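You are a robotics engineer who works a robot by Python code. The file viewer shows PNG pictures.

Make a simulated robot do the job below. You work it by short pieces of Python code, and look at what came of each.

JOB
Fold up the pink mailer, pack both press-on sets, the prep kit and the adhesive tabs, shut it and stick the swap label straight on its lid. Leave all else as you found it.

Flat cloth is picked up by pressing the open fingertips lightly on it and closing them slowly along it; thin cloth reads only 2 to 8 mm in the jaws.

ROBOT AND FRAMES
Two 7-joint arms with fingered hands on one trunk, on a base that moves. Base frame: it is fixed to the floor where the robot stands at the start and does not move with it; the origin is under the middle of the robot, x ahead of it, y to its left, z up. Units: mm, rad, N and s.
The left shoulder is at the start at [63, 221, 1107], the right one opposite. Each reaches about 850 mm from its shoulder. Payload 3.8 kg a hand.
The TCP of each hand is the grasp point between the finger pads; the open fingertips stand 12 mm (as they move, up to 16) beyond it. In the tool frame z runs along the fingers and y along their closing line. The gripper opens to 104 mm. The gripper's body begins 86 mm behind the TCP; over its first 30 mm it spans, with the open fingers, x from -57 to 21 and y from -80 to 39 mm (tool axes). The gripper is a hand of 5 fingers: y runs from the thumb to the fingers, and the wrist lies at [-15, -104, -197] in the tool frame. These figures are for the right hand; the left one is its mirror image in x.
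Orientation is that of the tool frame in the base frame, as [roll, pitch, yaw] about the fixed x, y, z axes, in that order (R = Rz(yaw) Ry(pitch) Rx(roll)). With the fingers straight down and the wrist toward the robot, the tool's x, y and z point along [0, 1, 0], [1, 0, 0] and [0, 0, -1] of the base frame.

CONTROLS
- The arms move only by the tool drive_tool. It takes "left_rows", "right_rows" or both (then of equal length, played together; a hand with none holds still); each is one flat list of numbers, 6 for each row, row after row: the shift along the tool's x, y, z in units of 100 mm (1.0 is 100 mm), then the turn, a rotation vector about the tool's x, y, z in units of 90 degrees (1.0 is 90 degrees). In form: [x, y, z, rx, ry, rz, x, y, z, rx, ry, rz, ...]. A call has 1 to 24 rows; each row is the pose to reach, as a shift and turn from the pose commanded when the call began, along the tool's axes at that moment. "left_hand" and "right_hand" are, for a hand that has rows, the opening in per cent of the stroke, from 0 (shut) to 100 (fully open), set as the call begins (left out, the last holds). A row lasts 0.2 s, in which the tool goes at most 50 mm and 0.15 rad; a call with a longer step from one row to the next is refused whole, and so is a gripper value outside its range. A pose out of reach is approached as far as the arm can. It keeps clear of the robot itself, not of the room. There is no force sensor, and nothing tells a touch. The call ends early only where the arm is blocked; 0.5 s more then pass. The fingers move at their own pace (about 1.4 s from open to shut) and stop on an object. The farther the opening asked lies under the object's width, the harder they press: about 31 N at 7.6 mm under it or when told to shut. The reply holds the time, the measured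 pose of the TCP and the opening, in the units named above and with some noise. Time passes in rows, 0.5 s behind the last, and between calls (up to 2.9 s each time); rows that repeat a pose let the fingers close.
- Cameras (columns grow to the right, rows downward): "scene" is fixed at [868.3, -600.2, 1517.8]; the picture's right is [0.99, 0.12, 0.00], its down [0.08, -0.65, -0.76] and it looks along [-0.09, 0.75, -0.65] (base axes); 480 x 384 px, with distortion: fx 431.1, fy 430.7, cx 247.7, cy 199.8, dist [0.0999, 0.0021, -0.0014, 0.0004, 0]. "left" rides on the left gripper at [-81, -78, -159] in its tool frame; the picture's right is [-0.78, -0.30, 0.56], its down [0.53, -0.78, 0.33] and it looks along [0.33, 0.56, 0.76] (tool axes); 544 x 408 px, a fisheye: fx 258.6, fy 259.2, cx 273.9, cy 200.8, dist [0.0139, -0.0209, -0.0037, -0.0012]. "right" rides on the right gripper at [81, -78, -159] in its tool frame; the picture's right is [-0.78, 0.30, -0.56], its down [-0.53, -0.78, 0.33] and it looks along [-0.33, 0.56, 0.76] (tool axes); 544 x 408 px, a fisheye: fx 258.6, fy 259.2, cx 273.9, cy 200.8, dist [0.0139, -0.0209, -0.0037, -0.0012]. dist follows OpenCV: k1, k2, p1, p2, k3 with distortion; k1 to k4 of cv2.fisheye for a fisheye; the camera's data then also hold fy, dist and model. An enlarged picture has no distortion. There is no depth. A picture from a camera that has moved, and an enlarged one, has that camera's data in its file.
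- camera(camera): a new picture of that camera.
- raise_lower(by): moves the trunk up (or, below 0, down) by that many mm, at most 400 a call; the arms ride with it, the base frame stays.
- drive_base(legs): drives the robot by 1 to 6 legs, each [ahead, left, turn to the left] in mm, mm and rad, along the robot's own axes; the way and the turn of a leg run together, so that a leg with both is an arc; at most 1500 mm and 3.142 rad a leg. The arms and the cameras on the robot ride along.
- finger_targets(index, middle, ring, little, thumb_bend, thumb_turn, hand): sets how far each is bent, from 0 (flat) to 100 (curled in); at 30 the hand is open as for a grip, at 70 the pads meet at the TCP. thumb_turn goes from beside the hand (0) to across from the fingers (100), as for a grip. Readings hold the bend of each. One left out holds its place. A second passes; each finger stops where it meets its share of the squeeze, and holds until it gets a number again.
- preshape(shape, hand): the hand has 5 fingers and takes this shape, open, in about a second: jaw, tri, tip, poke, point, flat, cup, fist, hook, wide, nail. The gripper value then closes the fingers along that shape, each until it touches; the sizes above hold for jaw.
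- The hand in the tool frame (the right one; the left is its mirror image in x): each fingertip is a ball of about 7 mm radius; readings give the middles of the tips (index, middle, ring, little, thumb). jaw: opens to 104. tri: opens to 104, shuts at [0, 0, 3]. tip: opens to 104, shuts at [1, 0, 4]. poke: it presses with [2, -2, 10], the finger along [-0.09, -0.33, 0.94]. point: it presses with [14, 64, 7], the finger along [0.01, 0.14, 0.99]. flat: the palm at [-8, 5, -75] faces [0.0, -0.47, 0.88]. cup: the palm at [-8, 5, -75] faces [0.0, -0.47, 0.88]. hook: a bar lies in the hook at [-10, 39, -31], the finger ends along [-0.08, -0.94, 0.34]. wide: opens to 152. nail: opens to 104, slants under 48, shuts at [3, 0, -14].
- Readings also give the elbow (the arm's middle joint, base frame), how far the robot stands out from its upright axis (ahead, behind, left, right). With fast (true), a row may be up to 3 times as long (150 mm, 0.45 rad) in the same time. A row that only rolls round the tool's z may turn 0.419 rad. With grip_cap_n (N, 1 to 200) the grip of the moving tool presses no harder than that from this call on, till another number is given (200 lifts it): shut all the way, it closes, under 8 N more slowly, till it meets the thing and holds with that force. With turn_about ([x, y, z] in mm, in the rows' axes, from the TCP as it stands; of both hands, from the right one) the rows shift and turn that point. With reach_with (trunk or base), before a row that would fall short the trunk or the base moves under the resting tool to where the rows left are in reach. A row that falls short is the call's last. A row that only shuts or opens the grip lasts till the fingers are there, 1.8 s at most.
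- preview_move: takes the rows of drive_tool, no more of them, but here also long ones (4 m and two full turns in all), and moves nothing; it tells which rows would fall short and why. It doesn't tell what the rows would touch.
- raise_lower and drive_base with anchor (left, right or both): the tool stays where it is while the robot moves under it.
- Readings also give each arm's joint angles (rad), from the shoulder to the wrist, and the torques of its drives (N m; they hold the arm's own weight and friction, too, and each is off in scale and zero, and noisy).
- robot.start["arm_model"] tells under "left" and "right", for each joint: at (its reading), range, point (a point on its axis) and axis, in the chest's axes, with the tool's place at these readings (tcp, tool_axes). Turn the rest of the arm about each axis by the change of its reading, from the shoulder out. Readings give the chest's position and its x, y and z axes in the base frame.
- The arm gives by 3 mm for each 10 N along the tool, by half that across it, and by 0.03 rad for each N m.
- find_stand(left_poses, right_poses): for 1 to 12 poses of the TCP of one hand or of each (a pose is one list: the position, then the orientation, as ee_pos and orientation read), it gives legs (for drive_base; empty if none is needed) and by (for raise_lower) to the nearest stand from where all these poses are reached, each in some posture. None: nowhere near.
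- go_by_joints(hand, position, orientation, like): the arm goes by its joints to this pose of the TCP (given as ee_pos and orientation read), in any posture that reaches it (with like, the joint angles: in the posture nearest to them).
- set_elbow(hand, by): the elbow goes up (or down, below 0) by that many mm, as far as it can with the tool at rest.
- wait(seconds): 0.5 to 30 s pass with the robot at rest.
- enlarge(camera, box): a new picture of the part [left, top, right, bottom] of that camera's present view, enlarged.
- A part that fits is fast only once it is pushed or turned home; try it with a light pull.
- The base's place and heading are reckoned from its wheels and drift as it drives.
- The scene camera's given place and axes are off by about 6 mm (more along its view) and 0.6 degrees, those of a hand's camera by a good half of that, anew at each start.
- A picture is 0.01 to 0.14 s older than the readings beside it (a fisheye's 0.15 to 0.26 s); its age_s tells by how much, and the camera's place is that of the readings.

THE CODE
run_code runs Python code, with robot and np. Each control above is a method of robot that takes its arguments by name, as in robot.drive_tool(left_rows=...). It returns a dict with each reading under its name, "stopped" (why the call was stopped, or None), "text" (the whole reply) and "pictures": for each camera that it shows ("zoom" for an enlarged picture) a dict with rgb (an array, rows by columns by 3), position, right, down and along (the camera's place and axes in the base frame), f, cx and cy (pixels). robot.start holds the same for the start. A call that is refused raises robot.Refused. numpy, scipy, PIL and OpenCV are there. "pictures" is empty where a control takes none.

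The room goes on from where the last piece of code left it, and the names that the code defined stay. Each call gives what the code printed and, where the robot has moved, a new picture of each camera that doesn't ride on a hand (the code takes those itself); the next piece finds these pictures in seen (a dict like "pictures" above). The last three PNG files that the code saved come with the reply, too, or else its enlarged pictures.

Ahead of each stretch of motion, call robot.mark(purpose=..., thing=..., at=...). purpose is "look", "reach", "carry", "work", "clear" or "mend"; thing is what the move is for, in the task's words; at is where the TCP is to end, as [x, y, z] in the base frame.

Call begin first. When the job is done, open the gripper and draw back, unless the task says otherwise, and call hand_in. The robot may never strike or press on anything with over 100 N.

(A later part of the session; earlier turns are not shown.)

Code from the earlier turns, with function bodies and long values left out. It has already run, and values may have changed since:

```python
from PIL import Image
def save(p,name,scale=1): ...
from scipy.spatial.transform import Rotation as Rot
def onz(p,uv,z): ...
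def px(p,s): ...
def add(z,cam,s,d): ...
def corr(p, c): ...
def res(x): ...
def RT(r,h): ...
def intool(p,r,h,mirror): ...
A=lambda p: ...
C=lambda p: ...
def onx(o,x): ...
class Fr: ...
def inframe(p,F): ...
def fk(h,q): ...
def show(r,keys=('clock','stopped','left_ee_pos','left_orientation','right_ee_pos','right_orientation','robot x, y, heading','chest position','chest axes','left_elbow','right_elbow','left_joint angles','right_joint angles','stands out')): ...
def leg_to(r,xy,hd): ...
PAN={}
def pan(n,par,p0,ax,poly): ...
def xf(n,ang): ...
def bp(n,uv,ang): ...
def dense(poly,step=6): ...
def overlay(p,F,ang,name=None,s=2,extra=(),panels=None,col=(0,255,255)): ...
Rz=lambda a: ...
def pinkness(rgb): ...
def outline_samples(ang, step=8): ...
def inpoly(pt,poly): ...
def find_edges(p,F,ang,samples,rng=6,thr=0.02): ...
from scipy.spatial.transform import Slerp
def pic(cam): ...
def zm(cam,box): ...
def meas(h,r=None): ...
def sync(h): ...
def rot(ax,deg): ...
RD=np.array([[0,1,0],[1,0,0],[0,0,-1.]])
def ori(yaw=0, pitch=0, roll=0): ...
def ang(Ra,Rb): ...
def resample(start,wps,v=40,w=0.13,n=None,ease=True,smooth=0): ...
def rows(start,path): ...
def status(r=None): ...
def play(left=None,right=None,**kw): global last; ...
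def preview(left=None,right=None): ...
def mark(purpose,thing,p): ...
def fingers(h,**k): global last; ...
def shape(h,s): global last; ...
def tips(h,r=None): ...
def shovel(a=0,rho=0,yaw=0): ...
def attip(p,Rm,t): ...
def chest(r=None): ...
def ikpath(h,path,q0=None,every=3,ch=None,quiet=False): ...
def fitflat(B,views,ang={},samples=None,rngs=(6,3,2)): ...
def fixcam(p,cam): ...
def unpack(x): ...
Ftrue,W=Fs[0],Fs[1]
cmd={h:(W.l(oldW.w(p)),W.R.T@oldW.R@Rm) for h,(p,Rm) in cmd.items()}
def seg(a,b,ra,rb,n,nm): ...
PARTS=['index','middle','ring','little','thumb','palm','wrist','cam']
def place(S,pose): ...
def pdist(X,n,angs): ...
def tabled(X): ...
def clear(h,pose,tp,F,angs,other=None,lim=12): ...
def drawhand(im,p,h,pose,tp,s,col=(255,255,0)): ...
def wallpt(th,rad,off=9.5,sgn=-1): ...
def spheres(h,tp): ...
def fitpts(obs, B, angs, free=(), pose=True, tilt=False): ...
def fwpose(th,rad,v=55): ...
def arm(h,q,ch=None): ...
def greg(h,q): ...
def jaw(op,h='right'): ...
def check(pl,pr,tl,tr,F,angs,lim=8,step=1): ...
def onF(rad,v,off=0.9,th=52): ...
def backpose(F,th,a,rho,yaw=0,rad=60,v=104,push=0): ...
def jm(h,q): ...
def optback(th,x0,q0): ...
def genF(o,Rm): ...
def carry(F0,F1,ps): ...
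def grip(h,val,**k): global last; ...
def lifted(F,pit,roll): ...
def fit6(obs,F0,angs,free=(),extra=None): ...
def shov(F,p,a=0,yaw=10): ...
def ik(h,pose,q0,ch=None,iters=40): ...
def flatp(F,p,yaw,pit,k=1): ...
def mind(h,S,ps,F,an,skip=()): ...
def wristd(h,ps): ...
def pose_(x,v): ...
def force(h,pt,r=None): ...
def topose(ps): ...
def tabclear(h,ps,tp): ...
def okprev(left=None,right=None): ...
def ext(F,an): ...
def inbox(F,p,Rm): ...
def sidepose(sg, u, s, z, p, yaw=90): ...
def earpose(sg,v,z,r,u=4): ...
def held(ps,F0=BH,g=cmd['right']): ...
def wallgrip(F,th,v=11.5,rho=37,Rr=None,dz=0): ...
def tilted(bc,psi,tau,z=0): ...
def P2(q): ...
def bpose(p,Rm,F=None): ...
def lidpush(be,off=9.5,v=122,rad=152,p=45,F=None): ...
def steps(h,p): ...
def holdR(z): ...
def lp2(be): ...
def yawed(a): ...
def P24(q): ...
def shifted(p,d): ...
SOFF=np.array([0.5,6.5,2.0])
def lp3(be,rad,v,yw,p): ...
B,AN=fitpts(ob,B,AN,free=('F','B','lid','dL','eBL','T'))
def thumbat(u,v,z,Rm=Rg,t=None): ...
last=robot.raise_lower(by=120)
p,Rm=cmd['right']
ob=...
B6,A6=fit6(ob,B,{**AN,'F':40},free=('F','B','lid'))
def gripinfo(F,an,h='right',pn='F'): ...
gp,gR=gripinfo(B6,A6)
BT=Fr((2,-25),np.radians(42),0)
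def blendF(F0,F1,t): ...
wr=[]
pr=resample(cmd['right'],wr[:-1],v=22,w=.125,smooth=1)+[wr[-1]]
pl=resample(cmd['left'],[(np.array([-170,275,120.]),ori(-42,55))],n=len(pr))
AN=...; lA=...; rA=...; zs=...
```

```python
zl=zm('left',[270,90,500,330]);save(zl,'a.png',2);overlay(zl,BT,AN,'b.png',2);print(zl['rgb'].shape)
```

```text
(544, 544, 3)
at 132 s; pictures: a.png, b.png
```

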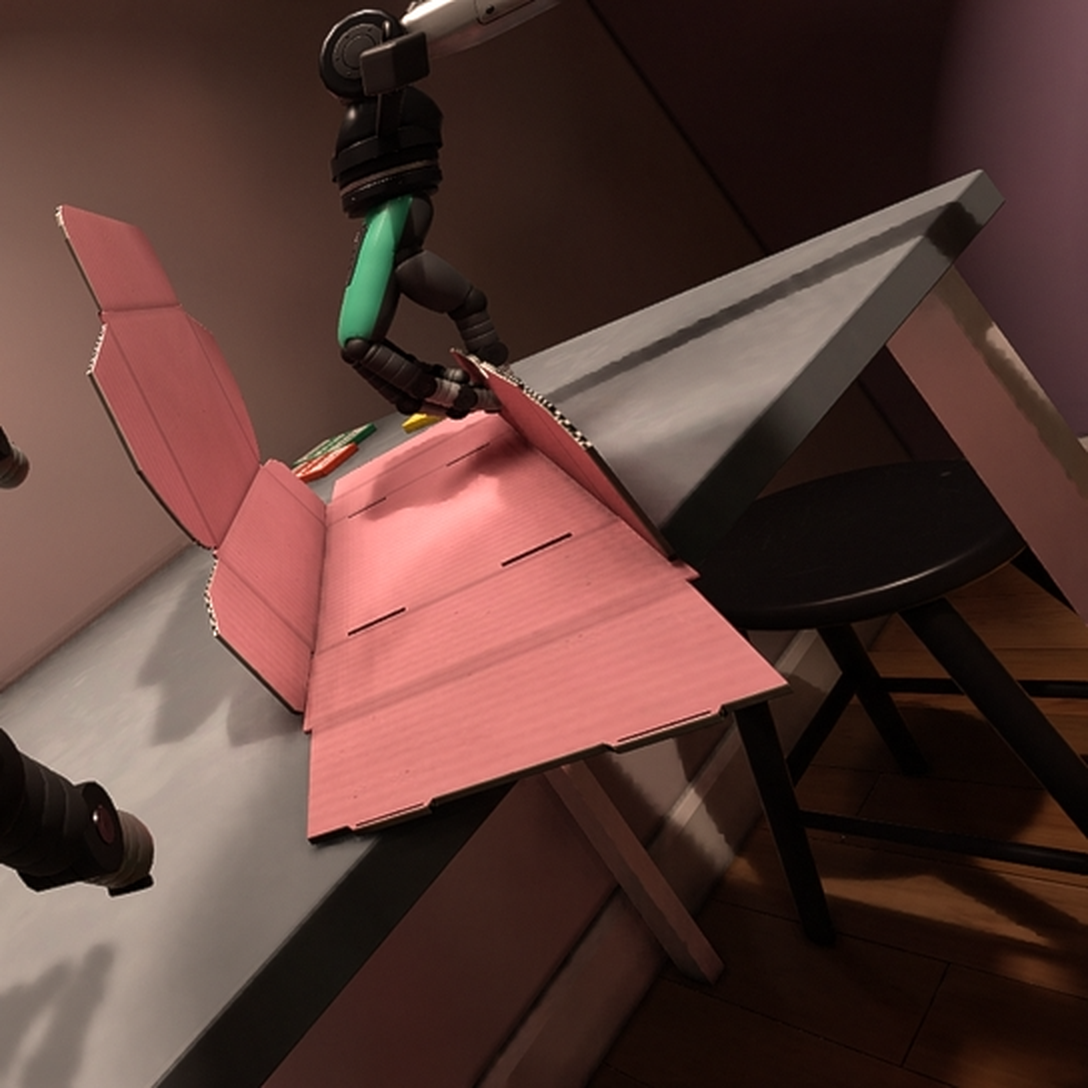

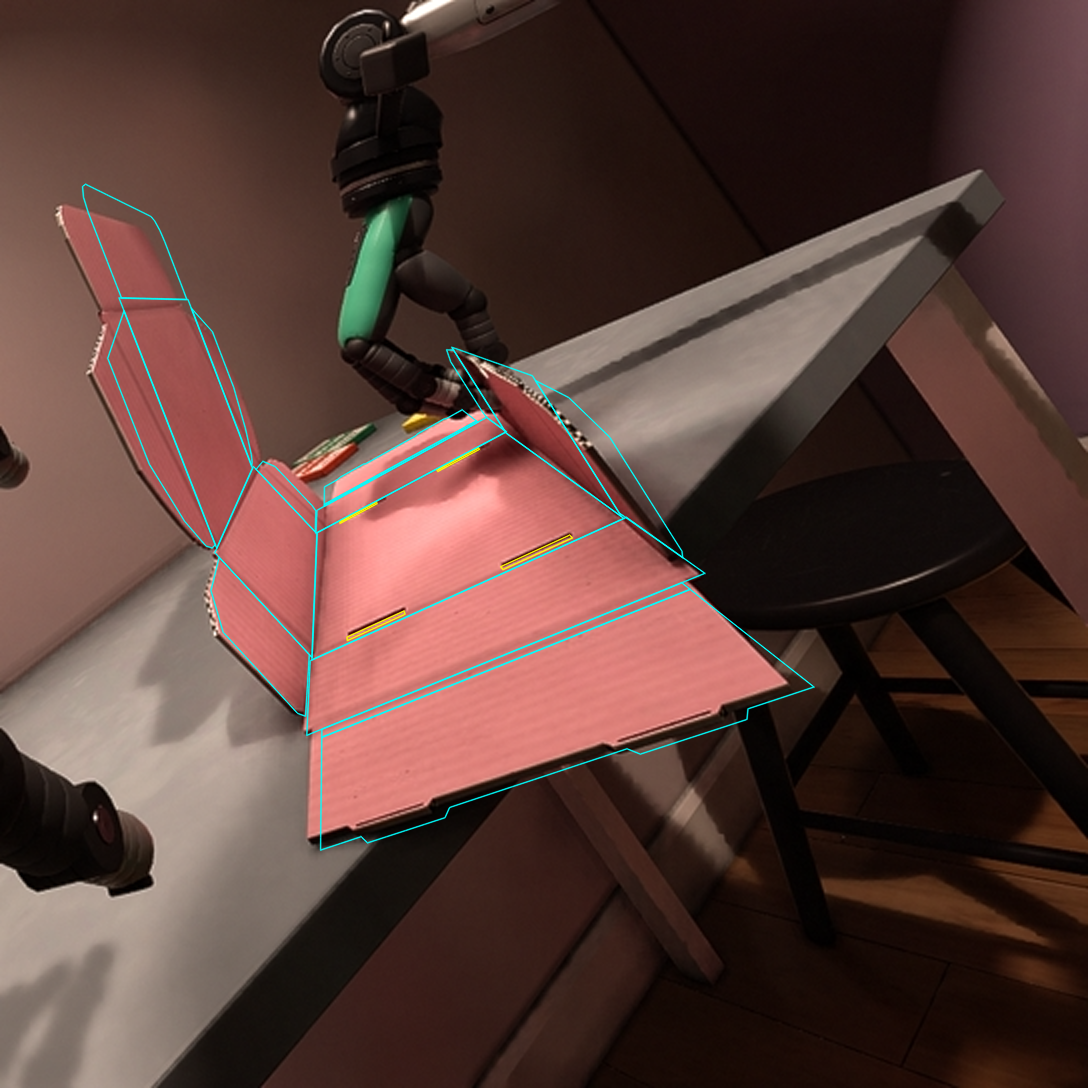

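```python
ob=[(zl,'base',(39.5,112.2),P2((377,621))),(zl,'base',(-39.5,112.2),P2((537,549))),(zl,'base',(-39.5,-112.2),P2((468,455))),(zl,'base',(39.5,-112.2),P2((368,508))),(zl,'iL',(-68.4,270),P2((788,685))),(zl,'iL',(68.4,270),P2((309,838))),(zl,'oL',(-75.5,192.4),P2((697,573))),(zl,'oL',(75.5,192.4),P2((304,729))),
(zl,'eFL',(-129.2,185.5),P2((588,446))),(zl,'eFR',(-129.2,-185.5),P2((453,352))),(zl,'eBL',(129.2,185.4),P2((217,634))),(zl,'dL',(262.9,171.1),P2((92,373))),(zl,'lid',(292.3,108),P2((104,314))),(zl,'lid',(292.3,-108),P2((181,305))),(zl,'B',(148.3,112),P2((216,551))),
(rA,'base',(39.5,112.2),P2((370,128))),(rA,'iL',(-68.4,270),P2((56,129))),(rA,'eFL',(-129.2,185.5),P2((98,143))),(rA,'eBR',(129.2,-185.4),P2((845,378))),(rA,'dR',(262.9,-171.1),P2((1039,349))),(rA,'lid',(292.3,-108),P2((1050,224)))]
B,AN=fitpts(ob,BT,AN,free=('F','B','lid'));fit6(ob,B,AN,free=('F','B','lid','dL','eBL','eFL'));gp,gR=gripinfo(B,AN)
print(B.w(bp('iL',[[-68,270],[68,270],[-45,255]],{})).round(),[onz(zl,P2(q),-1.8).round()[:2].tolist() for q in [(160,1085),(380,843),(665,530),(980,170)]])
im=overlay(zl,B,AN,None,2);drawhand(im,zl,'right',meas('right'),last['right_fingertips'],2);Image.fromarray(im).save('a.png')
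im=overlay(lA,B,AN,None,2);drawhand(im,lA,'left',meas('left'),last['left_fingertips'],2);Image.fromarray(im).save('b.png')
```

```text
pose [  1.2 -29.8] 40.5 {'F': 93.3, 'B': 76.1, 'lid': 23.7} res mm [1.  0.4 1.5 2.5 3.  2.1 0.8 0.4 0.7 6.3 1.1 1.9 1.9 0.6 3.9 2.4 1.1 3.1
 4.7 1.  4.9]
pose [  1.  -29.5   0.2] [ 0.   0.7 40.5] {'F': 90.8, 'B': 77.2, 'lid': 23.1, 'dL': 1.7, 'eBL': 0.5, 'eFL': 2.0} res [1.1 0.7 2.3 2.3 2.1 3.1 1.  1.3 1.4 4.7 0.1 0.2 1.6 0.4 3.4 2.  1.  3.6
 4.4 1.5 4.2]
pinch [-118.8  -45.4    1.2] 
 [[-0.024  0.201  0.979]
 [ 0.998  0.069  0.011]
 [-0.065  0.977 -0.202]] 
 [[-115.2  -40.4    5.4]
 [-114.5  -55.9    5.5]
 [-118.5  -73.2    4.9]
 [-130.8  -87.1    7.4]
 [-118.3  -44.5   -5.6]]
[[-226.  131.    0.]
 [-122.  220.    0.]
 [-199.  135.    0.]] [[-140.0, 307.0], [-145.0, 211.0], [-154.0, 27.0], [-165.0, -369.0]]
at 132 s; pictures: a.png, b.png
```

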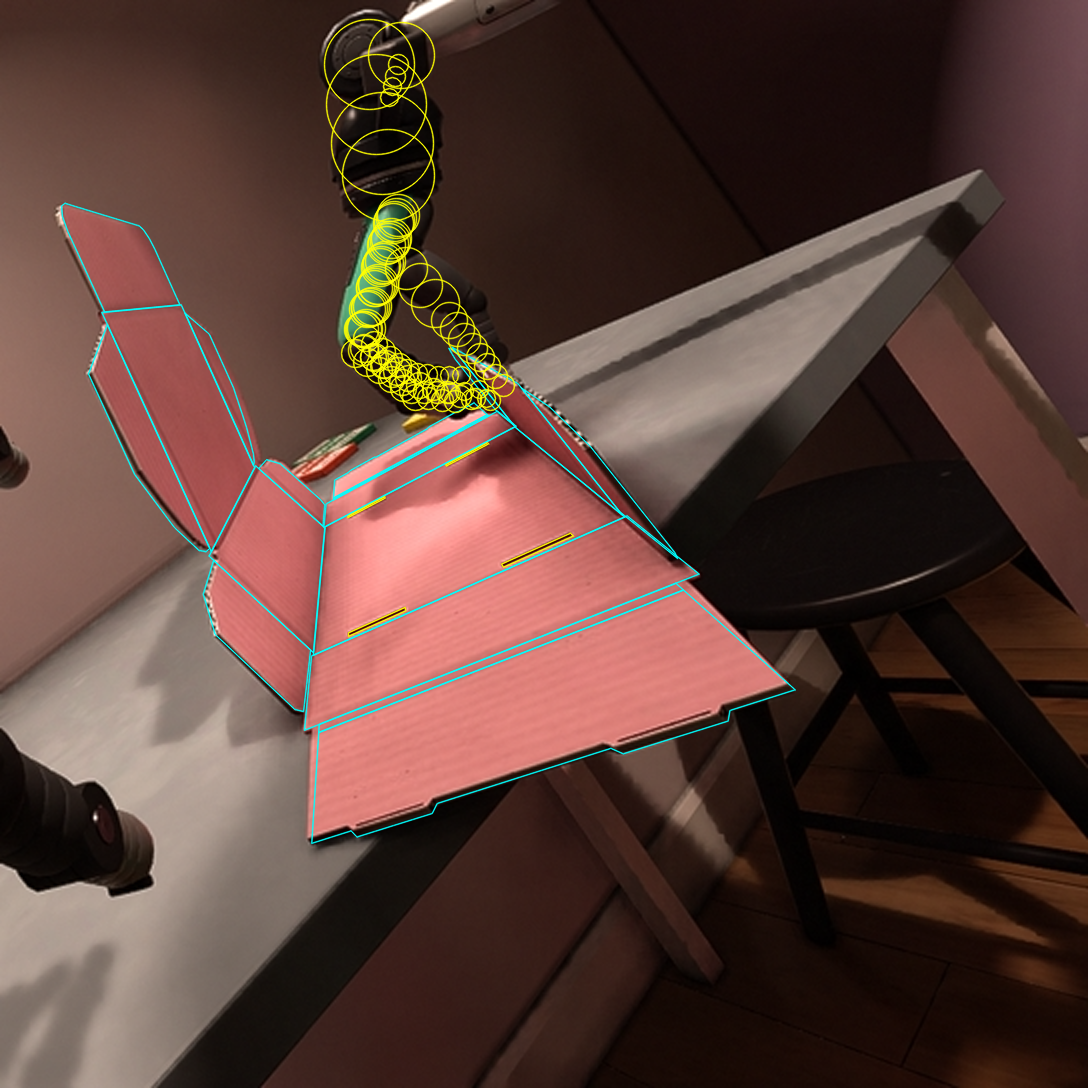

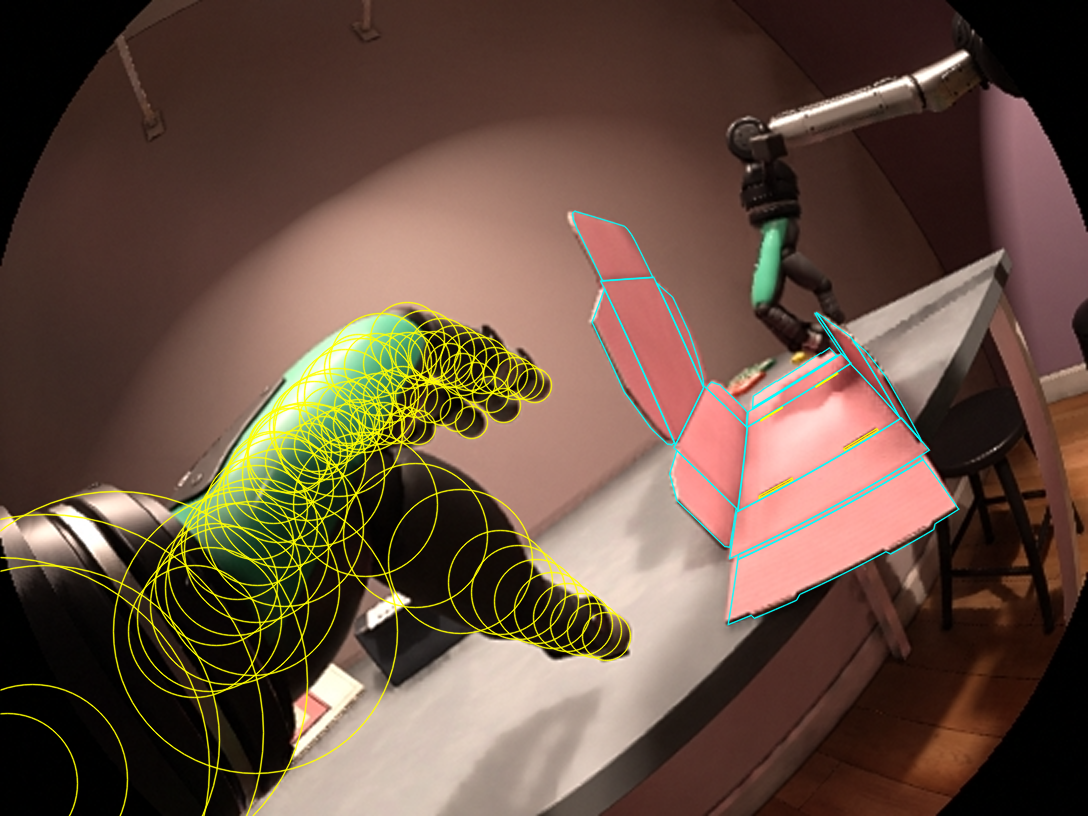

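```python
AN={'F':88,'B':77,'lid':23}
_spheres_old=spheres
def spheres(h,tp):
    o=_spheres_old(h,tp);tp=np.array(tp,float);t=tp[4].copy();tb=np.array([3. if h=='right' else -3.,-24,-92.])
    if abs(t[0])<20:
        d=t-tb;n_=np.array([0,-d[2],d[1]]);n_/=np.linalg.norm(n_);bul=np.interp(t[1],[-60,-8],[5,16])
        m=tb+d*.52+n_*bul;ip=tb+d*.78+n_*bul*.85
        th=np.array(seg(tb+(m-tb)*.1,tb+(m-tb)*.55,15,18,3,4)+seg(tb+(m-tb)*.8,m,15.5,12,2,4)+seg(m,ip,11.5,10,4,4)[1:]+seg(ip,t,9.5,8,5,4)[1:])
        o=np.vstack([o[o[:,4]!=4],th])
    return o
def pushsim(h,path,tps,F,an0,pans,ratio=.5,verbose=True,lim=4,ignore=()):
    an=dict(an0);peak={n:2*an.get(n,0) for n in pans};out=[]
    pp=[cmd[h]]+path
    for i in range(len(path)):
        sl=Slerp([0,1],Rot.from_matrix([pp[i][1],pp[i+1][1]]));msg=''
        for t in (.2,.4,.6,.8,1):
            S=spheres(h,tps(i+t-1) if callable(tps) else tps);X=F.l(place(S,(pp[i][0]*(1-t)+pp[i+1][0]*t,sl(t).as_matrix())))
            for n in pans:
                pen=lambda a:(pdist(X,n,{**an,n:a})-S[:,3])
                a=an.get(n,0)
                while a-1>=ratio*peak[n] and pen(a-1).min()>0: a-=1
                k=0
                while pen(a).min()<-.3 and k<40:
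                    j=pen(a).argmin();Rm,t_=xf(n,{**an,n:a})
                    if ((X[j]-t_)@Rm)[2]>-.9: msg+=' WRONG %s/%s'%(n,PARTS[int(S[j,4])]);break
                    a+=1;k+=1
                an[n]=a;peak[n]=max(peak[n],a)
        oth=[]
        for n in PAN:
            if n in pans or n in ignore: continue
            d=pdist(X,n,an)-S[:,3]
            if d.min()<lim: oth.append('%s/%s:%d'%(n,PARTS[int(S[d.argmin(),4])],d.min()))
        o='right' if h=='left' else 'left';S2=spheres(o,last[o+'_fingertips']);X2=F.l(place(S2,meas(o)));D=(np.linalg.norm(X[:,None]-X2,axis=2)-S[:,3,None]-S2[:,3]).min()
        con={n:PARTS[int(S[(pdist(X,n,an)-S[:,3]).argmin(),4])][:3] for n in pans}
        if verbose: print(i,' '.join('%s %d(%s)'%(n,an[n],con[n]) for n in pans),'|',' '.join(oth),'tab',tabclear(h,path[i],tps(i) if callable(tps) else tps)[0],'oth %d'%D,' '.join(set(msg.split(' WRONG'))))
    return an
def earR(sg,r,yaw=0,pit=0): return rot('z',sg*yaw)@rot('x',-sg*r)@rot('y',-pit)@RD
def tipat(h,k,p,Rm,op,F=None): return bpose(*attip(p,Rm,jaw(op,h)[k]),F)
J='left'
wlA=[tipat(J,4,[-60,250,75],earR(1,38,25),104),tipat(J,4,[-92,215,42],earR(1,34,25),104),tipat(J,4,[-92,168,32],earR(1,32,25),104),tipat(J,4,[-62,166,30],earR(1,32,25),104),tipat(J,4,[-35,155,30],earR(1,32,26),104),tipat(J,4,[-18,148,30],earR(1,32,26),104),
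     tipat(J,4,[-20,146,30],earR(1,32,12),104)]
plA=resample(cmd['left'],wlA,v=26,w=.135,smooth=0);print(len(plA))
an1=pushsim(J,plA,jaw(104,J),B,AN,('eFL','eBL'));print(B.l(place(np.c_[jaw(104,J),np.zeros(5)],plA[-1])).round())
```

```text
25
0 eFL 0(ind) eBL 0(mid) |  tab 87 oth 304 
1 eFL 0(ind) eBL 0(mid) |  tab 88 oth 303 
2 eFL 0(thu) eBL 0(ind) |  tab 90 oth 303 
3 eFL 0(thu) eBL 0(ind) |  tab 92 oth 303 
4 eFL 0(thu) eBL 0(ind) |  tab 94 oth 303 
5 eFL 0(thu) eBL 0(ind) |  tab 95 oth 304 
6 eFL 0(thu) eBL 0(ind) |  tab 97 oth 305 
7 eFL 0(thu) eBL 0(ind) |  tab 98 oth 307 
8 eFL 0(thu) eBL 0(ind) |  tab 98 oth 288 
9 eFL 0(thu) eBL 0(ind) |  tab 93 oth 269 
10 eFL 0(thu) eBL 0(ind) |  tab 85 oth 251 
11 eFL 0(thu) eBL 0(ind) |  tab 79 oth 235 
12 eFL 0(thu) eBL 0(ind) |  tab 73 oth 220 
13 eFL 0(thu) eBL 0(ind) |  tab 69 oth 206 
14 eFL 0(thu) eBL 0(ind) |  tab 66 oth 194 
15 eFL 0(thu) eBL 0(ind) |  tab 54 oth 173 
16 eFL 0(thu) eBL 0(ind) |  tab 43 oth 153 
17 eFL 0(thu) eBL 0(ind) |  tab 30 oth 129 
18 eFL 0(thu) eBL 0(ind) |  tab 21 oth 103 
19 eFL 9(thu) eBL 0(ind) |  tab 12 oth 91 
20 eFL 36(thu) eBL 0(ind) |  tab 11 oth 90 
21 eFL 60(thu) eBL 0(ind) |  tab 11 oth 88 
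22 eFL 70(thu) eBL 6(ind) |  tab 11 oth 90 
23 eFL 70(thu) eBL 15(ind) |  tab 11 oth 93 
24 eFL 71(thu) eBL 17(ind) |  tab 11 oth 94 
[[ 97. 165.  32.]
 [ 94. 179.  22.]
 [ 91. 195.  17.]
 [ 84. 217.  25.]
 [-20. 146.  30.]]
at 132 s; pictures: none, as the robot has not moved
```

```python
wlA=[tipat(J,4,[-70,245,70],earR(1,38,30),104),tipat(J,4,[-93,210,40],earR(1,34,30),104),tipat(J,4,[-92,170,31],earR(1,32,30),104),tipat(J,4,[-62,166,30],earR(1,32,31),104),tipat(J,4,[-35,155,30],earR(1,32,32),104),tipat(J,4,[-18,146,30],earR(1,32,30),104),
     tipat(J,4,[-21,143,30],earR(1,32,12),104)]
plA=resample(cmd['left'],wlA[:2],n=15,smooth=1)+resample(wlA[1],wlA[2:],n=9,ease=False);print(len(plA),steps(J,plA))
wlB=[bpose([24,148,33],earR(1,33,7)),bpose([10,140,34],earR(1,34,3)),bpose([2,128,35],earR(1,36,0)),bpose([0,108,36],earR(1,38,0)),bpose([0,90,36],earR(1,38,0)),bpose([0,78,36],earR(1,38,0))]
plB=wlB
wlC=[bpose([0,100,38],earR(1,38,0)),bpose([0,130,42],earR(1,38,-4)),bpose([-2,165,50],earR(1,38,-12))]
for lag in (-1.3,0.5):
    print('lag',lag);op=lambda i: jaw(np.clip(104-15*(i+1-len(plA)-lag),44,104) if i>len(plA)-1 else 104,J)
    import io,contextlib
    buf=io.StringIO()
    with contextlib.redirect_stdout(buf): an2=pushsim(J,plA+plB+wlC,op,B,AN,('eFL','eBL'),lim=7)
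    print('\n'.join(buf.getvalue().split('\n')[15:]))
S=spheres(J,jaw(104,J));print([round((pdist(B.l(place(S,p)),'eBL',AN)-S[:,3]).min()) for p in plA[14:]])
print(okprev(left=plA));ikpath(J,plA+plB,every=5)
```

```text
24 (np.float64(26.0), np.float64(0.145))
lag -1.3
15 eFL 0(thu) eBL 0(ind) |  tab 27 oth 110 
16 eFL 2(thu) eBL 0(ind) |  tab 18 oth 90 
17 eFL 28(thu) eBL 0(ind) |  tab 11 oth 88 
18 eFL 54(thu) eBL 0(ind) |  tab 11 oth 85 
19 eFL 71(thu) eBL 0(ind) |  tab 11 oth 86 
20 eFL 72(thu) eBL 3(ind) |  tab 11 oth 87 
21 eFL 72(thu) eBL 15(ind) |  tab 11 oth 88   eBL/index
22 eFL 72(thu) eBL 17(ind) |  tab 11 oth 89 
23 eFL 73(thu) eBL 20(ind) |  tab 11 oth 91 
24 eFL 75(thu) eBL 43(ind) |  tab 13 oth 88 
25 eFL 78(thu) eBL 76(ind) |  tab 14 oth 85 
26 eFL 89(thu) eBL 95(ind) |  tab 14 oth 82 
27 eFL 114(thu) eBL 116(ind) |  tab 14 oth 69 
28 eFL 132(thu) eBL 131(ind) |  tab 14 oth 51 
29 eFL 141(thu) eBL 138(ind) |  tab 14 oth 40 
30 eFL 123(thu) eBL 123(ind) |  tab 16 oth 61 
31 eFL 85(thu) eBL 95(ind) |  tab 20 oth 96 
32 eFL 71(thu) eBL 69(ind) |  tab 28 oth 143 

lag 0.5
15 eFL 0(thu) eBL 0(ind) |  tab 27 oth 110 
16 eFL 2(thu) eBL 0(ind) |  tab 18 oth 90 
17 eFL 28(thu) eBL 0(ind) |  tab 11 oth 88 
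18 eFL 54(thu) eBL 0(ind) |  tab 11 oth 85 
19 eFL 71(thu) eBL 0(ind) |  tab 11 oth 86 
20 eFL 72(thu) eBL 3(ind) |  tab 11 oth 87 
21 eFL 72(thu) eBL 15(ind) |  tab 11 oth 88   eBL/index
22 eFL 72(thu) eBL 17(ind) |  tab 11 oth 89 
23 eFL 73(thu) eBL 20(ind) |  tab 11 oth 91 
24 eFL 73(thu) eBL 34(ind) |  tab 12 oth 88 
25 eFL 75(thu) eBL 68(ind) |  tab 13 oth 85 
26 eFL 89(thu) eBL 96(ind) |  tab 14 oth 82 
27 eFL 116(thu) eBL 117(ind) |  tab 14 oth 69 
28 eFL 132(thu) eBL 131(ind) |  tab 14 oth 51 
29 eFL 141(thu) eBL 138(ind) |  tab 14 oth 40 
30 eFL 123(thu) eBL 123(ind) |  tab 16 oth 61 
31 eFL 85(thu) eBL 95(ind) |  tab 20 oth 96 
32 eFL 71(thu) eBL 69(ind) |  tab 28 oth 143 

[98, 80, 64, 44, 24, 7, -1, -7, -9, -7]
True
0 [-0.57  1.7  -0.57  2.02  1.09  1.12 -0.06] err 0.0 0.0 elbow [-441.  514.  442.] wrist [-334.  420.  145.]
5 [-0.48  1.42 -0.74  2.31  1.73  1.11 -0.4 ] err 0.0 0.0 elbow [-486.  508.  374.] wrist [-390.  286.  150.]
10 [-0.42  0.9  -0.75  2.44  2.23  1.37 -0.75] err 0.0 0.0 elbow [-544.  438.  254.] wrist [-380.  159.  193.]
15 [-0.36  0.21 -0.72  2.2   2.22  1.5  -1.06] err 0.0 0.0 elbow [-567.  264.  166.] wrist [-319.   50.  194.]
20 [-0.24  0.03 -0.48  2.05  2.35  1.3  -1.34] err 0.0 0.0 elbow [-529.  216.  152.] wrist [-234.   75.  191.]
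25 [-0.29  0.07 -0.43  2.11  2.61  1.03 -1.7 ] err 0.0 0.0 elbow [-544.  229.  155.] wrist [-242.  100.  189.]
29 [-0.18 -0.02 -0.48  1.96  2.59  0.96 -1.69] err 0.0 0.0 elbow [-513.  201.  150.] wrist [-215.   63.  182.]
at 132 s; pictures: scene
```

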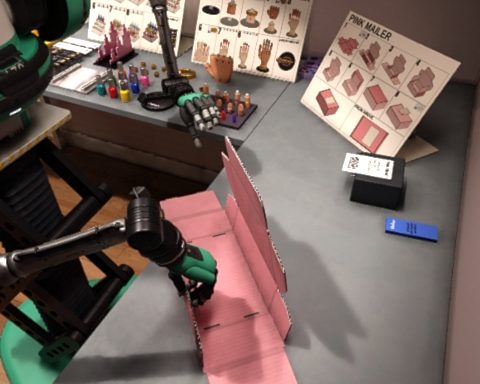

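```python
def earplan(J,sg,F,start):
    ta=lambda k,p,r,yw,op=152: tipat(J,k,[p[0],sg*p[1],p[2]],earR(sg,r,yw),op,F)
    w1=[ta(0,[124,235,62],34,-27),ta(0,[122,175,34],30,-25)]
    w2=[ta(0,[102,165,33],30,-25),ta(0,[78,160,33],30,-25),ta(0,[56,152,33],30,-25),ta(0,[40,145,33],30,-24),ta(0,[40,143,33],30,-8)]
    w3=[bpose([u,sg*v,z],earR(sg,r,yw),F) for u,v,z,r,yw in ((-30,146,22,31,-5),(-21,143,26,32,-3),(-13,139,30,33,-1),(-6,134,33,34,0),(-1,126,35,36,0),(1,108,36,38,0),(1,90,36,38,0),(1,78,36,38,0))]
    w4=[bpose([u,sg*v,z],earR(sg,r,yw),F) for u,v,z,r,yw in ((0,100,38,38,0),(0,130,42,38,-4),(-2,165,50,38,-12))]
    return resample(start,w1,v=34,w=.135,smooth=1)+resample(w1[-1],w2,v=20,w=.11,ease=False),w3,w4
plA,plB,plC=earplan('left',1,B,cmd['left']);print(len(plA),steps(J,plA+plB+plC),B.l(plA[-1][0]))
def simear(lag,rate,fin=44):
    op=lambda i: jaw(np.clip(152-rate*(i+1-len(plA)-lag),fin,152) if i>len(plA)-1 else 152,J)
    buf=io.StringIO()
    with contextlib.redirect_stdout(buf): an2=pushsim(J,plA+plB+plC,op,B,AN,('eFL','eBL'),lim=7)
    print('\n'.join(buf.getvalue().split('\n')[len(plA)-10:]))
simear(-1.3,22);simear(0.3,15)
S=spheres(J,jaw(152,J));print([[round((pdist(B.l(place(S,p)),n,AN)-S[:,3]).min()) for p in plA[-12:]] for n in ('eBL','eFL','dL')])
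print(okprev(left=plA))
```

```text
20 (np.float64(36.0), np.float64(0.14)) [-41.34194915 152.69774404  17.82564435]
10 eFL 0(thu) eBL 0(ind) |  tab 29 oth 243 
11 eFL 0(thu) eBL 0(ind) |  tab 19 oth 214 
12 eFL 0(thu) eBL 0(ind) |  tab 11 oth 193 
13 eFL 0(thu) eBL 0(ind) |  tab 10 oth 178 
14 eFL 0(thu) eBL 19(ind) |  tab 10 oth 168 
15 eFL 0(thu) eBL 37(ind) |  tab 10 oth 159 
16 eFL 0(thu) eBL 57(ind) |  tab 10 oth 148 
17 eFL 0(thu) eBL 65(ind) |  tab 10 oth 133 
18 eFL 0(thu) eBL 66(ind) |  tab 10 oth 115 
19 eFL 0(thu) eBL 67(ind) |  tab 10 oth 97 
20 eFL 21(thu) eBL 70(ind) | oL/ring:0 tab 2 oth 88   eBL/index
21 eFL 32(thu) eBL 71(ind) | oL/ring:4 tab 6 oth 85   eBL/index
22 eFL 65(thu) eBL 75(ind) |  tab 10 oth 82   eBL/index
23 eFL 80(thu) eBL 79(ind) |  tab 13 oth 80   eBL/index
24 eFL 92(thu) eBL 86(ind) |  tab 14 oth 79   eBL/index
25 eFL 114(thu) eBL 91(ind) |  tab 14 oth 69   eBL/index
26 eFL 131(thu) eBL 96(ind) |  tab 14 oth 52   eBL/index  eBL/middle
27 eFL 140(thu) eBL 110(mid) |  tab 14 oth 40   eBL/index  eBL/middle
28 eFL 123(thu) eBL 110(ind) |  tab 16 oth 61   eBL/index  eBL/middle
29 eFL 85(thu) eBL 95(ind) |  tab 20 oth 96 
30 eFL 70(thu) eBL 67(ind) |  tab 28 oth 143 

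10 eFL 0(thu) eBL 0(ind) |  tab 29 oth 243 
11 eFL 0(thu) eBL 0(ind) |  tab 19 oth 214 
12 eFL 0(thu) eBL 0(ind) |  tab 11 oth 193 
13 eFL 0(thu) eBL 0(ind) |  tab 10 oth 178 
14 eFL 0(thu) eBL 19(ind) |  tab 10 oth 168 
15 eFL 0(thu) eBL 37(ind) |  tab 10 oth 159 
16 eFL 0(thu) eBL 57(ind) |  tab 10 oth 148 
17 eFL 0(thu) eBL 65(ind) |  tab 10 oth 133 
18 eFL 0(thu) eBL 66(ind) |  tab 10 oth 115 
19 eFL 0(thu) eBL 67(ind) |  tab 10 oth 97 
20 eFL 7(thu) eBL 68(ind) |  tab 11 oth 88 
21 eFL 20(thu) eBL 71(ind) |  tab 11 oth 85 
22 eFL 33(thu) eBL 77(ind) |  tab 11 oth 82 
23 eFL 65(thu) eBL 86(ind) |  tab 12 oth 80 
24 eFL 92(thu) eBL 100(ind) |  tab 14 oth 79 
25 eFL 121(thu) eBL 122(ind) |  tab 14 oth 69 
26 eFL 134(thu) eBL 134(ind) |  tab 14 oth 52 
27 eFL 140(thu) eBL 139(ind) |  tab 14 oth 40 
28 eFL 123(thu) eBL 123(ind) |  tab 16 oth 61 
29 eFL 85(thu) eBL 95(ind) |  tab 20 oth 96 
30 eFL 70(thu) eBL 70(ind) |  tab 28 oth 143 

[[63, 53, 39, 27, 19, 0, -7, -6, 12, 21, 24, 28], [149, 134, 113, 91, 74, 56, 44, 36, 30, 20, 9, 4], [85, 87, 80, 65, 52, 42, 39, 44, 52, 56, 58, 60]]
PREVIEW: left hand would fall short: row 13, 14, 15, 16, 17, 18, 19, 20 (row 13: joint 3, 5 at its end (1 is at the shoulder); short by 11.0 mm and 0.017 rad; another posture of the arm reaches the last pose; with reach_with the robot looks for a place from which the rows are in reach)
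False
at 132 s; pictures: scene
```

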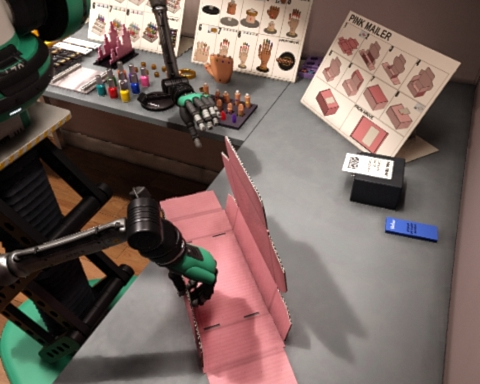

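```python
def selfmotion(h,pose,q0,sgn,n=30,ch=None):
    cp,cR=ch or chest();q=np.array(q0,float);o=[];prev=None
    for i in range(n):
        p,Rm,pts,axs=fk(h,q);J_=np.vstack([np.cross(axs,p-pts).T/300,axs.T]);nv=np.linalg.svd(J_)[2][-1]
        if prev is None:
            dz=(cR@(fk(h,q+nv*.01)[2][3]-pts[3]))[2];nv=nv*np.sign(dz)*sgn
        elif nv@prev<0: nv=-nv
        prev=nv;q=q+nv*.15
        for it in range(4):
            p,Rm,pts,axs=fk(h,q);e=np.r_[(cR.T@(pose[0]-cp)-p)/300,Rot.from_matrix(cR.T@pose[1]@Rm.T).as_rotvec()];J_=np.vstack([np.cross(axs,p-pts).T/300,axs.T]);q=q+np.linalg.pinv(J_)@e
        o.append((q.copy(),cp+cR@pts[3]))
    return o
q0=np.array(last['left_joint angles']);print(q0,W.l(last['left_elbow']))
for q,e in selfmotion('left',cmd['left'],q0,-1,24)[::3]: print(q.round(2),e.round())
print('ear start')
q,e,ea,pts=ik('left',plA[12],[-.3,.4,0,1.8,0,-.6,.8]);print(q.round(2),e,pts[3].round())
for sg in (1,-1):
    for q_,e in selfmotion('left',plA[12],q,sg,15)[::3]: print(sg,q_.round(2),e.round())
print(robot.preview_move(left_rows=rows(cmd['left'],plA))['text'][:900])
```

```text
[-0.604  1.747 -0.539  2.     1.049  1.154 -0.049] [-429.89536031  514.06625901  451.61198332]
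[-0.5   1.7  -0.62  1.99  1.01  1.12 -0.02] [-441.  514.  445.]
[-0.17  1.66 -0.91  1.99  0.96  1.08  0.01] [-455.  515.  439.]
[ 0.16  1.65 -1.22  1.99  0.93  1.05  0.03] [-463.  516.  435.]
[ 0.48  1.64 -1.53  1.99  0.9   1.04  0.04] [-469.  516.  432.]
[ 0.81  1.65 -1.84  1.99  0.87  1.02  0.06] [-475.  516.  429.]
[ 1.13  1.66 -2.15  1.99  0.84  1.    0.08] [-482.  515.  425.]
[ 1.46  1.69 -2.45  1.99  0.79  0.97  0.11] [-492.  514.  419.]
[ 1.77  1.77 -2.71  1.99  0.68  0.91  0.19] [-514.  510.  406.]
ear start
[-0.32  0.44 -0.16  2.13  0.31 -0.85  0.81] 1.3923737144427707e-13 [-541.  342.  181.]
1 [-0.3   0.53 -0.21  2.13  0.29 -0.83  0.91] [-533.  364.  190.]
1 [-0.21  0.78 -0.38  2.13  0.23 -0.77  1.23] [-501.  418.  223.]
1 [-0.05  0.97 -0.6   2.13  0.16 -0.73  1.51] [-466.  453.  258.]
1 [ 0.18  1.1  -0.87  2.13  0.08 -0.71  1.75] [-435.  472.  289.]
1 [ 0.44  1.17 -1.17  2.13  0.03 -0.7   1.93] [-409.  481.  314.]
-1 [-0.33  0.35 -0.12  2.13  0.32 -0.88  0.71] [-548.  319.  173.]
-1 [-0.35  0.07  0.01  2.13  0.33 -0.96  0.4 ] [-557.  241.  160.]
-1 [-0.33 -0.23  0.15  2.13  0.31 -1.05  0.1 ] [-548.  159.  163.]
-1 [-0.26 -0.51  0.3   2.13  0.27 -1.12 -0.19] [-520.   86.  184.]
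-1 [-0.12 -0.77  0.51  2.13  0.21 -1.18 -0.46] [-480.   30.  218.]
left hand would fall short: row 13, 14, 15, 16, 17, 18, 19, 20 (row 13: joint 3, 5 at its end (1 is at the shoulder); short by 11.0 mm and 0.017 rad; another posture of the arm reaches the last pose; with reach_with the robot looks for a place from which the rows are in reach)
left fingertips at the last pose, as now bent (base frame): [[675.0, 98.0, 820.0], [670.0, 112.0, 812.0], [664.0, 127.0, 807.0], [657.0, 148.0, 814.0], [572.0, 67.0, 818.0]]
at 132 s; pictures: scene
```

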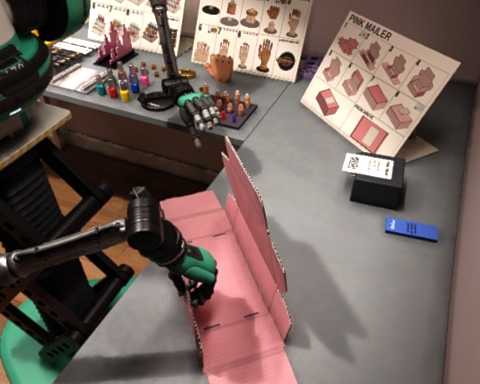

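```python
def fkW(h,q,ch=None):
    cp,cR=ch or chest();p,Rm,pts,axs=fk(h,q);return (cp+cR@p,cR@Rm),pts@cR.T+cp
def jointpath(h,q1,tp,F,an,n=10):
    q0=np.array(last[h+'_joint angles']);o='right' if h=='left' else 'left'
    for t in np.linspace(0,1,n+1):
        ps,pts=fkW(h,q0+(q1-q0)*t);print('%.1f'%t,ps[0].round(),'elb',pts[3].round(),'wr',pts[5].round(),tabclear(h,ps,tp),clear(h,ps,tp,F,an,(o,meas(o),last[o+'_fingertips']),40))
tgt=tipat(J,0,[124,255,85],earR(1,34,-27),152)
q1,e,ea,pts=ik('left',tgt,[-.3,.6,0,2,0,-.6,.9]);print(q1.round(2),e,tgt[0])
jointpath('left',q1,jaw(152,J),B,AN)
```

```text
[-0.69  0.85  0.14  2.33  0.64 -0.63  0.93] 1.7053025658242404e-13 [-149.01406592  222.85491794   69.98239727]
0.0 [-172.  275.  122.] elb [-431.  513.  452.] wr [-327.  434.  150.] (97, 117) 
0.1 [-172.  247.  107.] elb [-445.  515.  432.] wr [-321.  409.  146.] (95, 118) 
0.2 [-172.  222.   95.] elb [-460.  514.  412.] wr [-315.  386.  146.] (96, 126) 
0.3 [-170.  202.   87.] elb [-475.  512.  393.] wr [-308.  366.  149.] (97, 138) 
0.4 [-166.  187.   81.] elb [-490.  508.  374.] wr [-301.  349.  156.] (99, 152) 
0.5 [-162.  178.   77.] elb [-505.  502.  356.] wr [-295.  336.  164.] (101, 167) 
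0.6 [-157.  175.   75.] elb [-520.  493.  339.] wr [-289.  326.  175.] (97, 179) dL/index:36 dL/middle:39
0.7 [-153.  179.   73.] elb [-536.  483.  322.] wr [-284.  319.  187.] (87, 190) dL/index:34
0.8 [-149.  188.   72.] elb [-550.  471.  307.] wr [-281.  316.  199.] (78, 197) 
0.9 [-147.  203.   71.] elb [-565.  458.  292.] wr [-279.  316.  212.] (69, 187) 
1.0 [-149.  223.   70.] elb [-579.  443.  279.] wr [-279.  318.  225.] (60, 166)
at 132 s; pictures: none, as the robot has not moved
```

```python
tgt=tipat(J,0,[124,265,85],earR(1,34,-27),152)
mark('reach','pink mailer (left ears)',tgt[0]);tp_=topose(tgt)
last=robot.go_by_joints(hand='left',position=tp_[:3],orientation=tp_[3:],like=[-0.65,0.7,0.15,2.33,0.65,-0.65,0.8]);cmd['left']=tgt;status()
shape('left','wide');print(last['left_opening'])
lA=pic('left');overlay(lA,B,{**AN,'F':91},'l.png',2)
```

```text
left pos [-155.4  231.6   69.9] err [ 0.1  1.2 -0.1] roterr [-0.1  0.2 -0.2] open 91.3 q [-0.71  0.74  0.2   2.33  0.73 -0.67  0.76]
right pos [ -23.1 -110.6   44.1] err [ 1.5 -0.1  6.5] roterr [ 0.1 -0.2 -0.3] open 0.0 q [ 0.46  0.38 -0.5   1.67  0.65 -1.48 -0.22]
t 134.2 stopped None
[15.0, 17.0, 15.0, 3.0, 0.0, 84.0] [[-6.1, 82.2, -14.5], [10.5, 81.3, -12.0], [28.4, 80.7, -15.5], [44.6, 75.7, -35.2], [0.1, -83.0, -13.8]] None
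127.3
at 135 s; pictures: scene, l.png
```

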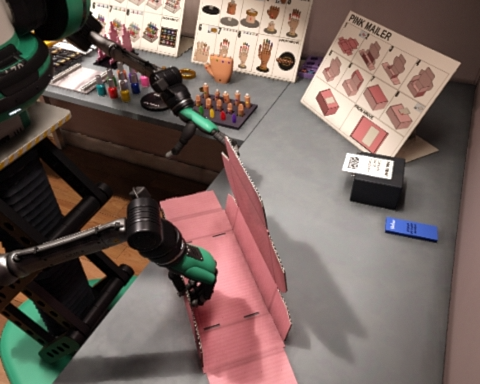

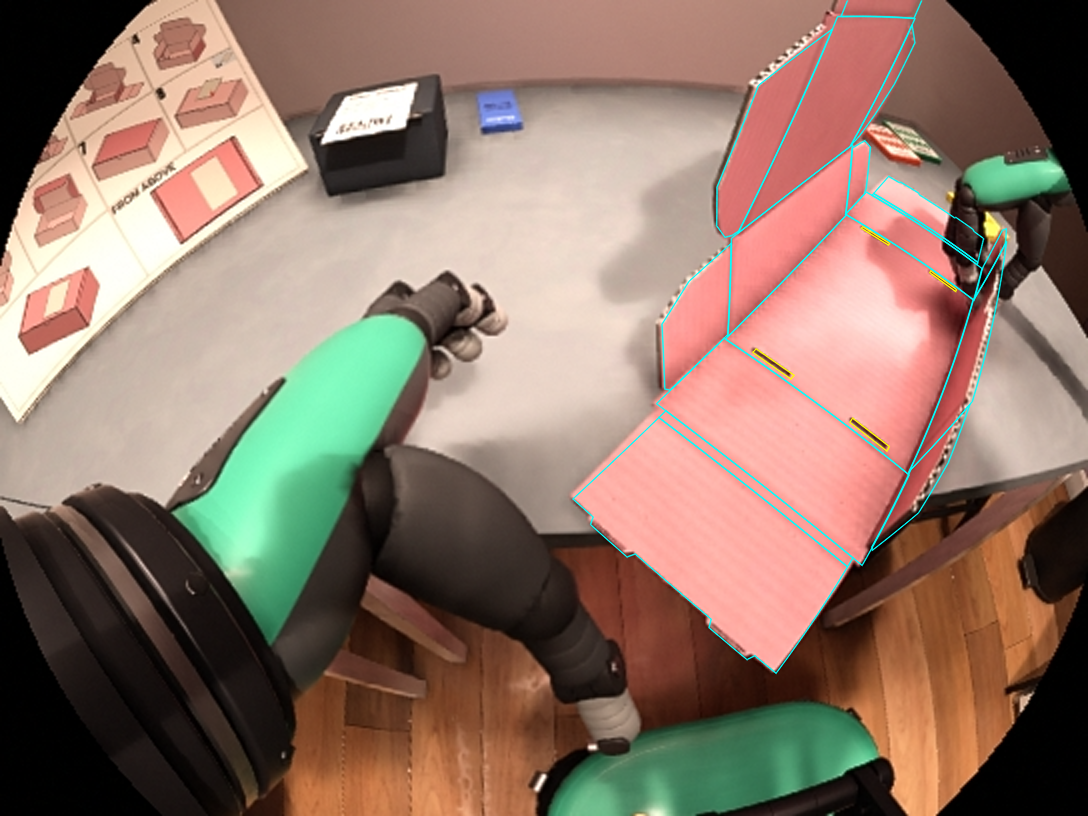

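```python
JW=np.array(last['left_fingertips'])*[-1,1,1]
def earplan(J,sg,F,start):
    ta=lambda k,p,r,yw,op=152: tipat(J,k,[p[0],sg*p[1],p[2]],earR(sg,r,yw),op,F)
    bq=lambda L:[bpose([u,sg*v,z],earR(sg,r,yw),F) for u,v,z,r,yw in L]
    w1=[ta(0,[126,215,50],32,-26),ta(0,[122,174,34],30,-25)]
    w2=[ta(0,[102,165,33],30,-25),ta(0,[78,160,33],30,-25),ta(0,[56,152,33],30,-25),ta(0,[40,146,33],30,-24),ta(0,[40,144,35],30,-8)]+bq([(-28,142,26,31,-3),(-12,140,31,32,-1)])
    w3=bq([(-6,139,33,32,0),(-2,137,34,33,0),(0,134,35,34,0),(0,130,35,35,0),(0,122,36,36,0),(0,108,36,38,0),(0,92,36,38,0),(0,78,36,38,0)])
    w4=bq([(0,98,38,38,0),(0,128,42,38,-4),(-2,165,50,38,-12)])
    return resample(start,w1,v=30,w=.135,smooth=1)+resample(w1[-1],w2,v=18,w=.1,ease=False),w3,w4
plA,plB,plC=earplan('left',1,B,cmd['left']);print(len(plA),steps(J,plA+plB+plC))
def simear(lag,rate,fin=44,n0=0,sg='L'):
    op=lambda i: jaw(np.clip(152-rate*(i+1-len(plA)-lag),fin,152) if i>len(plA)-1 else 152,J)
    buf=io.StringIO()
    with contextlib.redirect_stdout(buf): an2=pushsim(J,plA+plB+plC,op,B,AN,('eF'+sg,'eB'+sg),lim=7)
    print('\n'.join(buf.getvalue().split('\n')[n0:]))
simear(-1.3,22);simear(0.3,14,n0=len(plA))
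p,Rm=cmd['right'];pr=resample(cmd['right'],[(p+B.R@[-2,0,-3],B.R@rot('y',-2.5)@B.R.T@Rm)],n=3)
print(okprev(plA,pr),okprev(left=plA+plB+plC))
```

```text
14 (np.float64(37.9), np.float64(0.14))
0 eFL 0(thu) eBL 0(ind) |  tab 46 oth 271 
1 eFL 0(thu) eBL 0(ind) |  tab 33 oth 246 
2 eFL 0(thu) eBL 0(ind) |  tab 21 oth 220 
3 eFL 0(thu) eBL 0(ind) |  tab 12 oth 192 
4 eFL 0(thu) eBL 0(ind) |  tab 11 oth 180 
5 eFL 0(thu) eBL 15(ind) |  tab 11 oth 170 
6 eFL 0(thu) eBL 30(ind) |  tab 11 oth 163 
7 eFL 0(thu) eBL 47(ind) |  tab 11 oth 154 
8 eFL 0(thu) eBL 63(ind) |  tab 11 oth 145 
9 eFL 0(thu) eBL 65(ind) |  tab 12 oth 129 
10 eFL 0(thu) eBL 65(ind) |  tab 12 oth 113 
11 eFL 0(thu) eBL 66(ind) |  tab 13 oth 97 
12 eFL 0(thu) eBL 65(ind) |  tab 19 oth 82 
13 eFL 16(thu) eBL 53(ind) |  tab 23 oth 80 
14 eFL 16(thu) eBL 55(ind) |  tab 13 oth 78   eFL/thumb  eBL/index
15 eFL 8(thu) eBL 57(ind) |  tab 14 oth 80   eFL/thumb  eBL/index
16 eFL 8(thu) eBL 62(ind) |  tab 15 oth 81   eBL/index
17 eFL 8(thu) eBL 67(ind) |  tab 14 oth 80   eBL/index
18 eFL 8(thu) eBL 75(ind) |  tab 15 oth 76   eBL/index
19 eFL 8(thu) eBL 85(ind) |  tab 14 oth 69   eBL/index
20 eFL 8(thu) eBL 89(mid) |  tab 14 oth 54   eBL/index  eBL/middle
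21 eFL 8(thu) eBL 110(mid) |  tab 14 oth 40   eBL/middle
22 eFL 8(thu) eBL 111(ind) |  tab 16 oth 59   eBL/index  eBL/middle
23 eFL 8(thu) eBL 97(ind) |  tab 20 oth 94 
24 eFL 8(thu) eBL 67(ind) |  tab 28 oth 143 

14 eFL 27(thu) eBL 51(ind) |  tab 23 oth 78 
15 eFL 38(thu) eBL 60(ind) |  tab 19 oth 80 
16 eFL 56(thu) eBL 77(ind) |  tab 16 oth 81 
17 eFL 80(thu) eBL 93(ind) |  tab 13 oth 80 
18 eFL 101(thu) eBL 107(ind) |  tab 14 oth 76 
19 eFL 124(thu) eBL 124(ind) |  tab 14 oth 69 
20 eFL 136(thu) eBL 134(ind) |  tab 14 oth 54 
21 eFL 141(thu) eBL 138(ind) |  tab 14 oth 40 
22 eFL 125(thu) eBL 125(ind) |  tab 16 oth 59 
23 eFL 87(thu) eBL 97(ind) |  tab 20 oth 94 
24 eFL 71(thu) eBL 69(ind) |  tab 28 oth 143 

True True
at 135 s; pictures: scene
```

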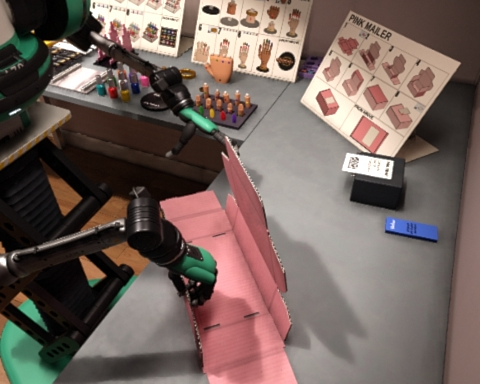

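```python
mark('work','pink mailer (left ears)',plB[-1][0]);play(left=plA,right=pr);status();print(force('right',cmd['right'][0]),B.l(tips('left')).round())
lA=pic('left');rA=pic('right');an={**AN,'eFL':16,'eBL':53};overlay(lA,B,an,'l.png',2);overlay(rA,B,an,'r.png',2)
```

```text
left pos [-100.    68.8   30.3] err [-1.2 -0.1 -0.7] roterr [-0.1  0.   0.4] open 150.8 q [-0.28  0.16 -0.51  2.13 -0.51 -1.08  1.47]
right pos [ -21.7 -113.5   43.2] err [ 4.5 -1.7  8.6] roterr [-0.1 -0.  -0. ] open 0.0 q [ 0.43  0.39 -0.48  1.7   0.66 -1.44 -0.23]
t 138.6 stopped None
(array([  0.5,   3.1, -16.9]), array([-1.09,  0.37, -0.34,  0.92, -0.07,  0.08, -0.15])) [[ 63. 136.  45.]
 [ 70. 156.  36.]
 [ 71. 173.  30.]
 [ 65. 199.  38.]
 [-97. 150.  42.]]
at 139 s; pictures: scene, l.png, r.png
```

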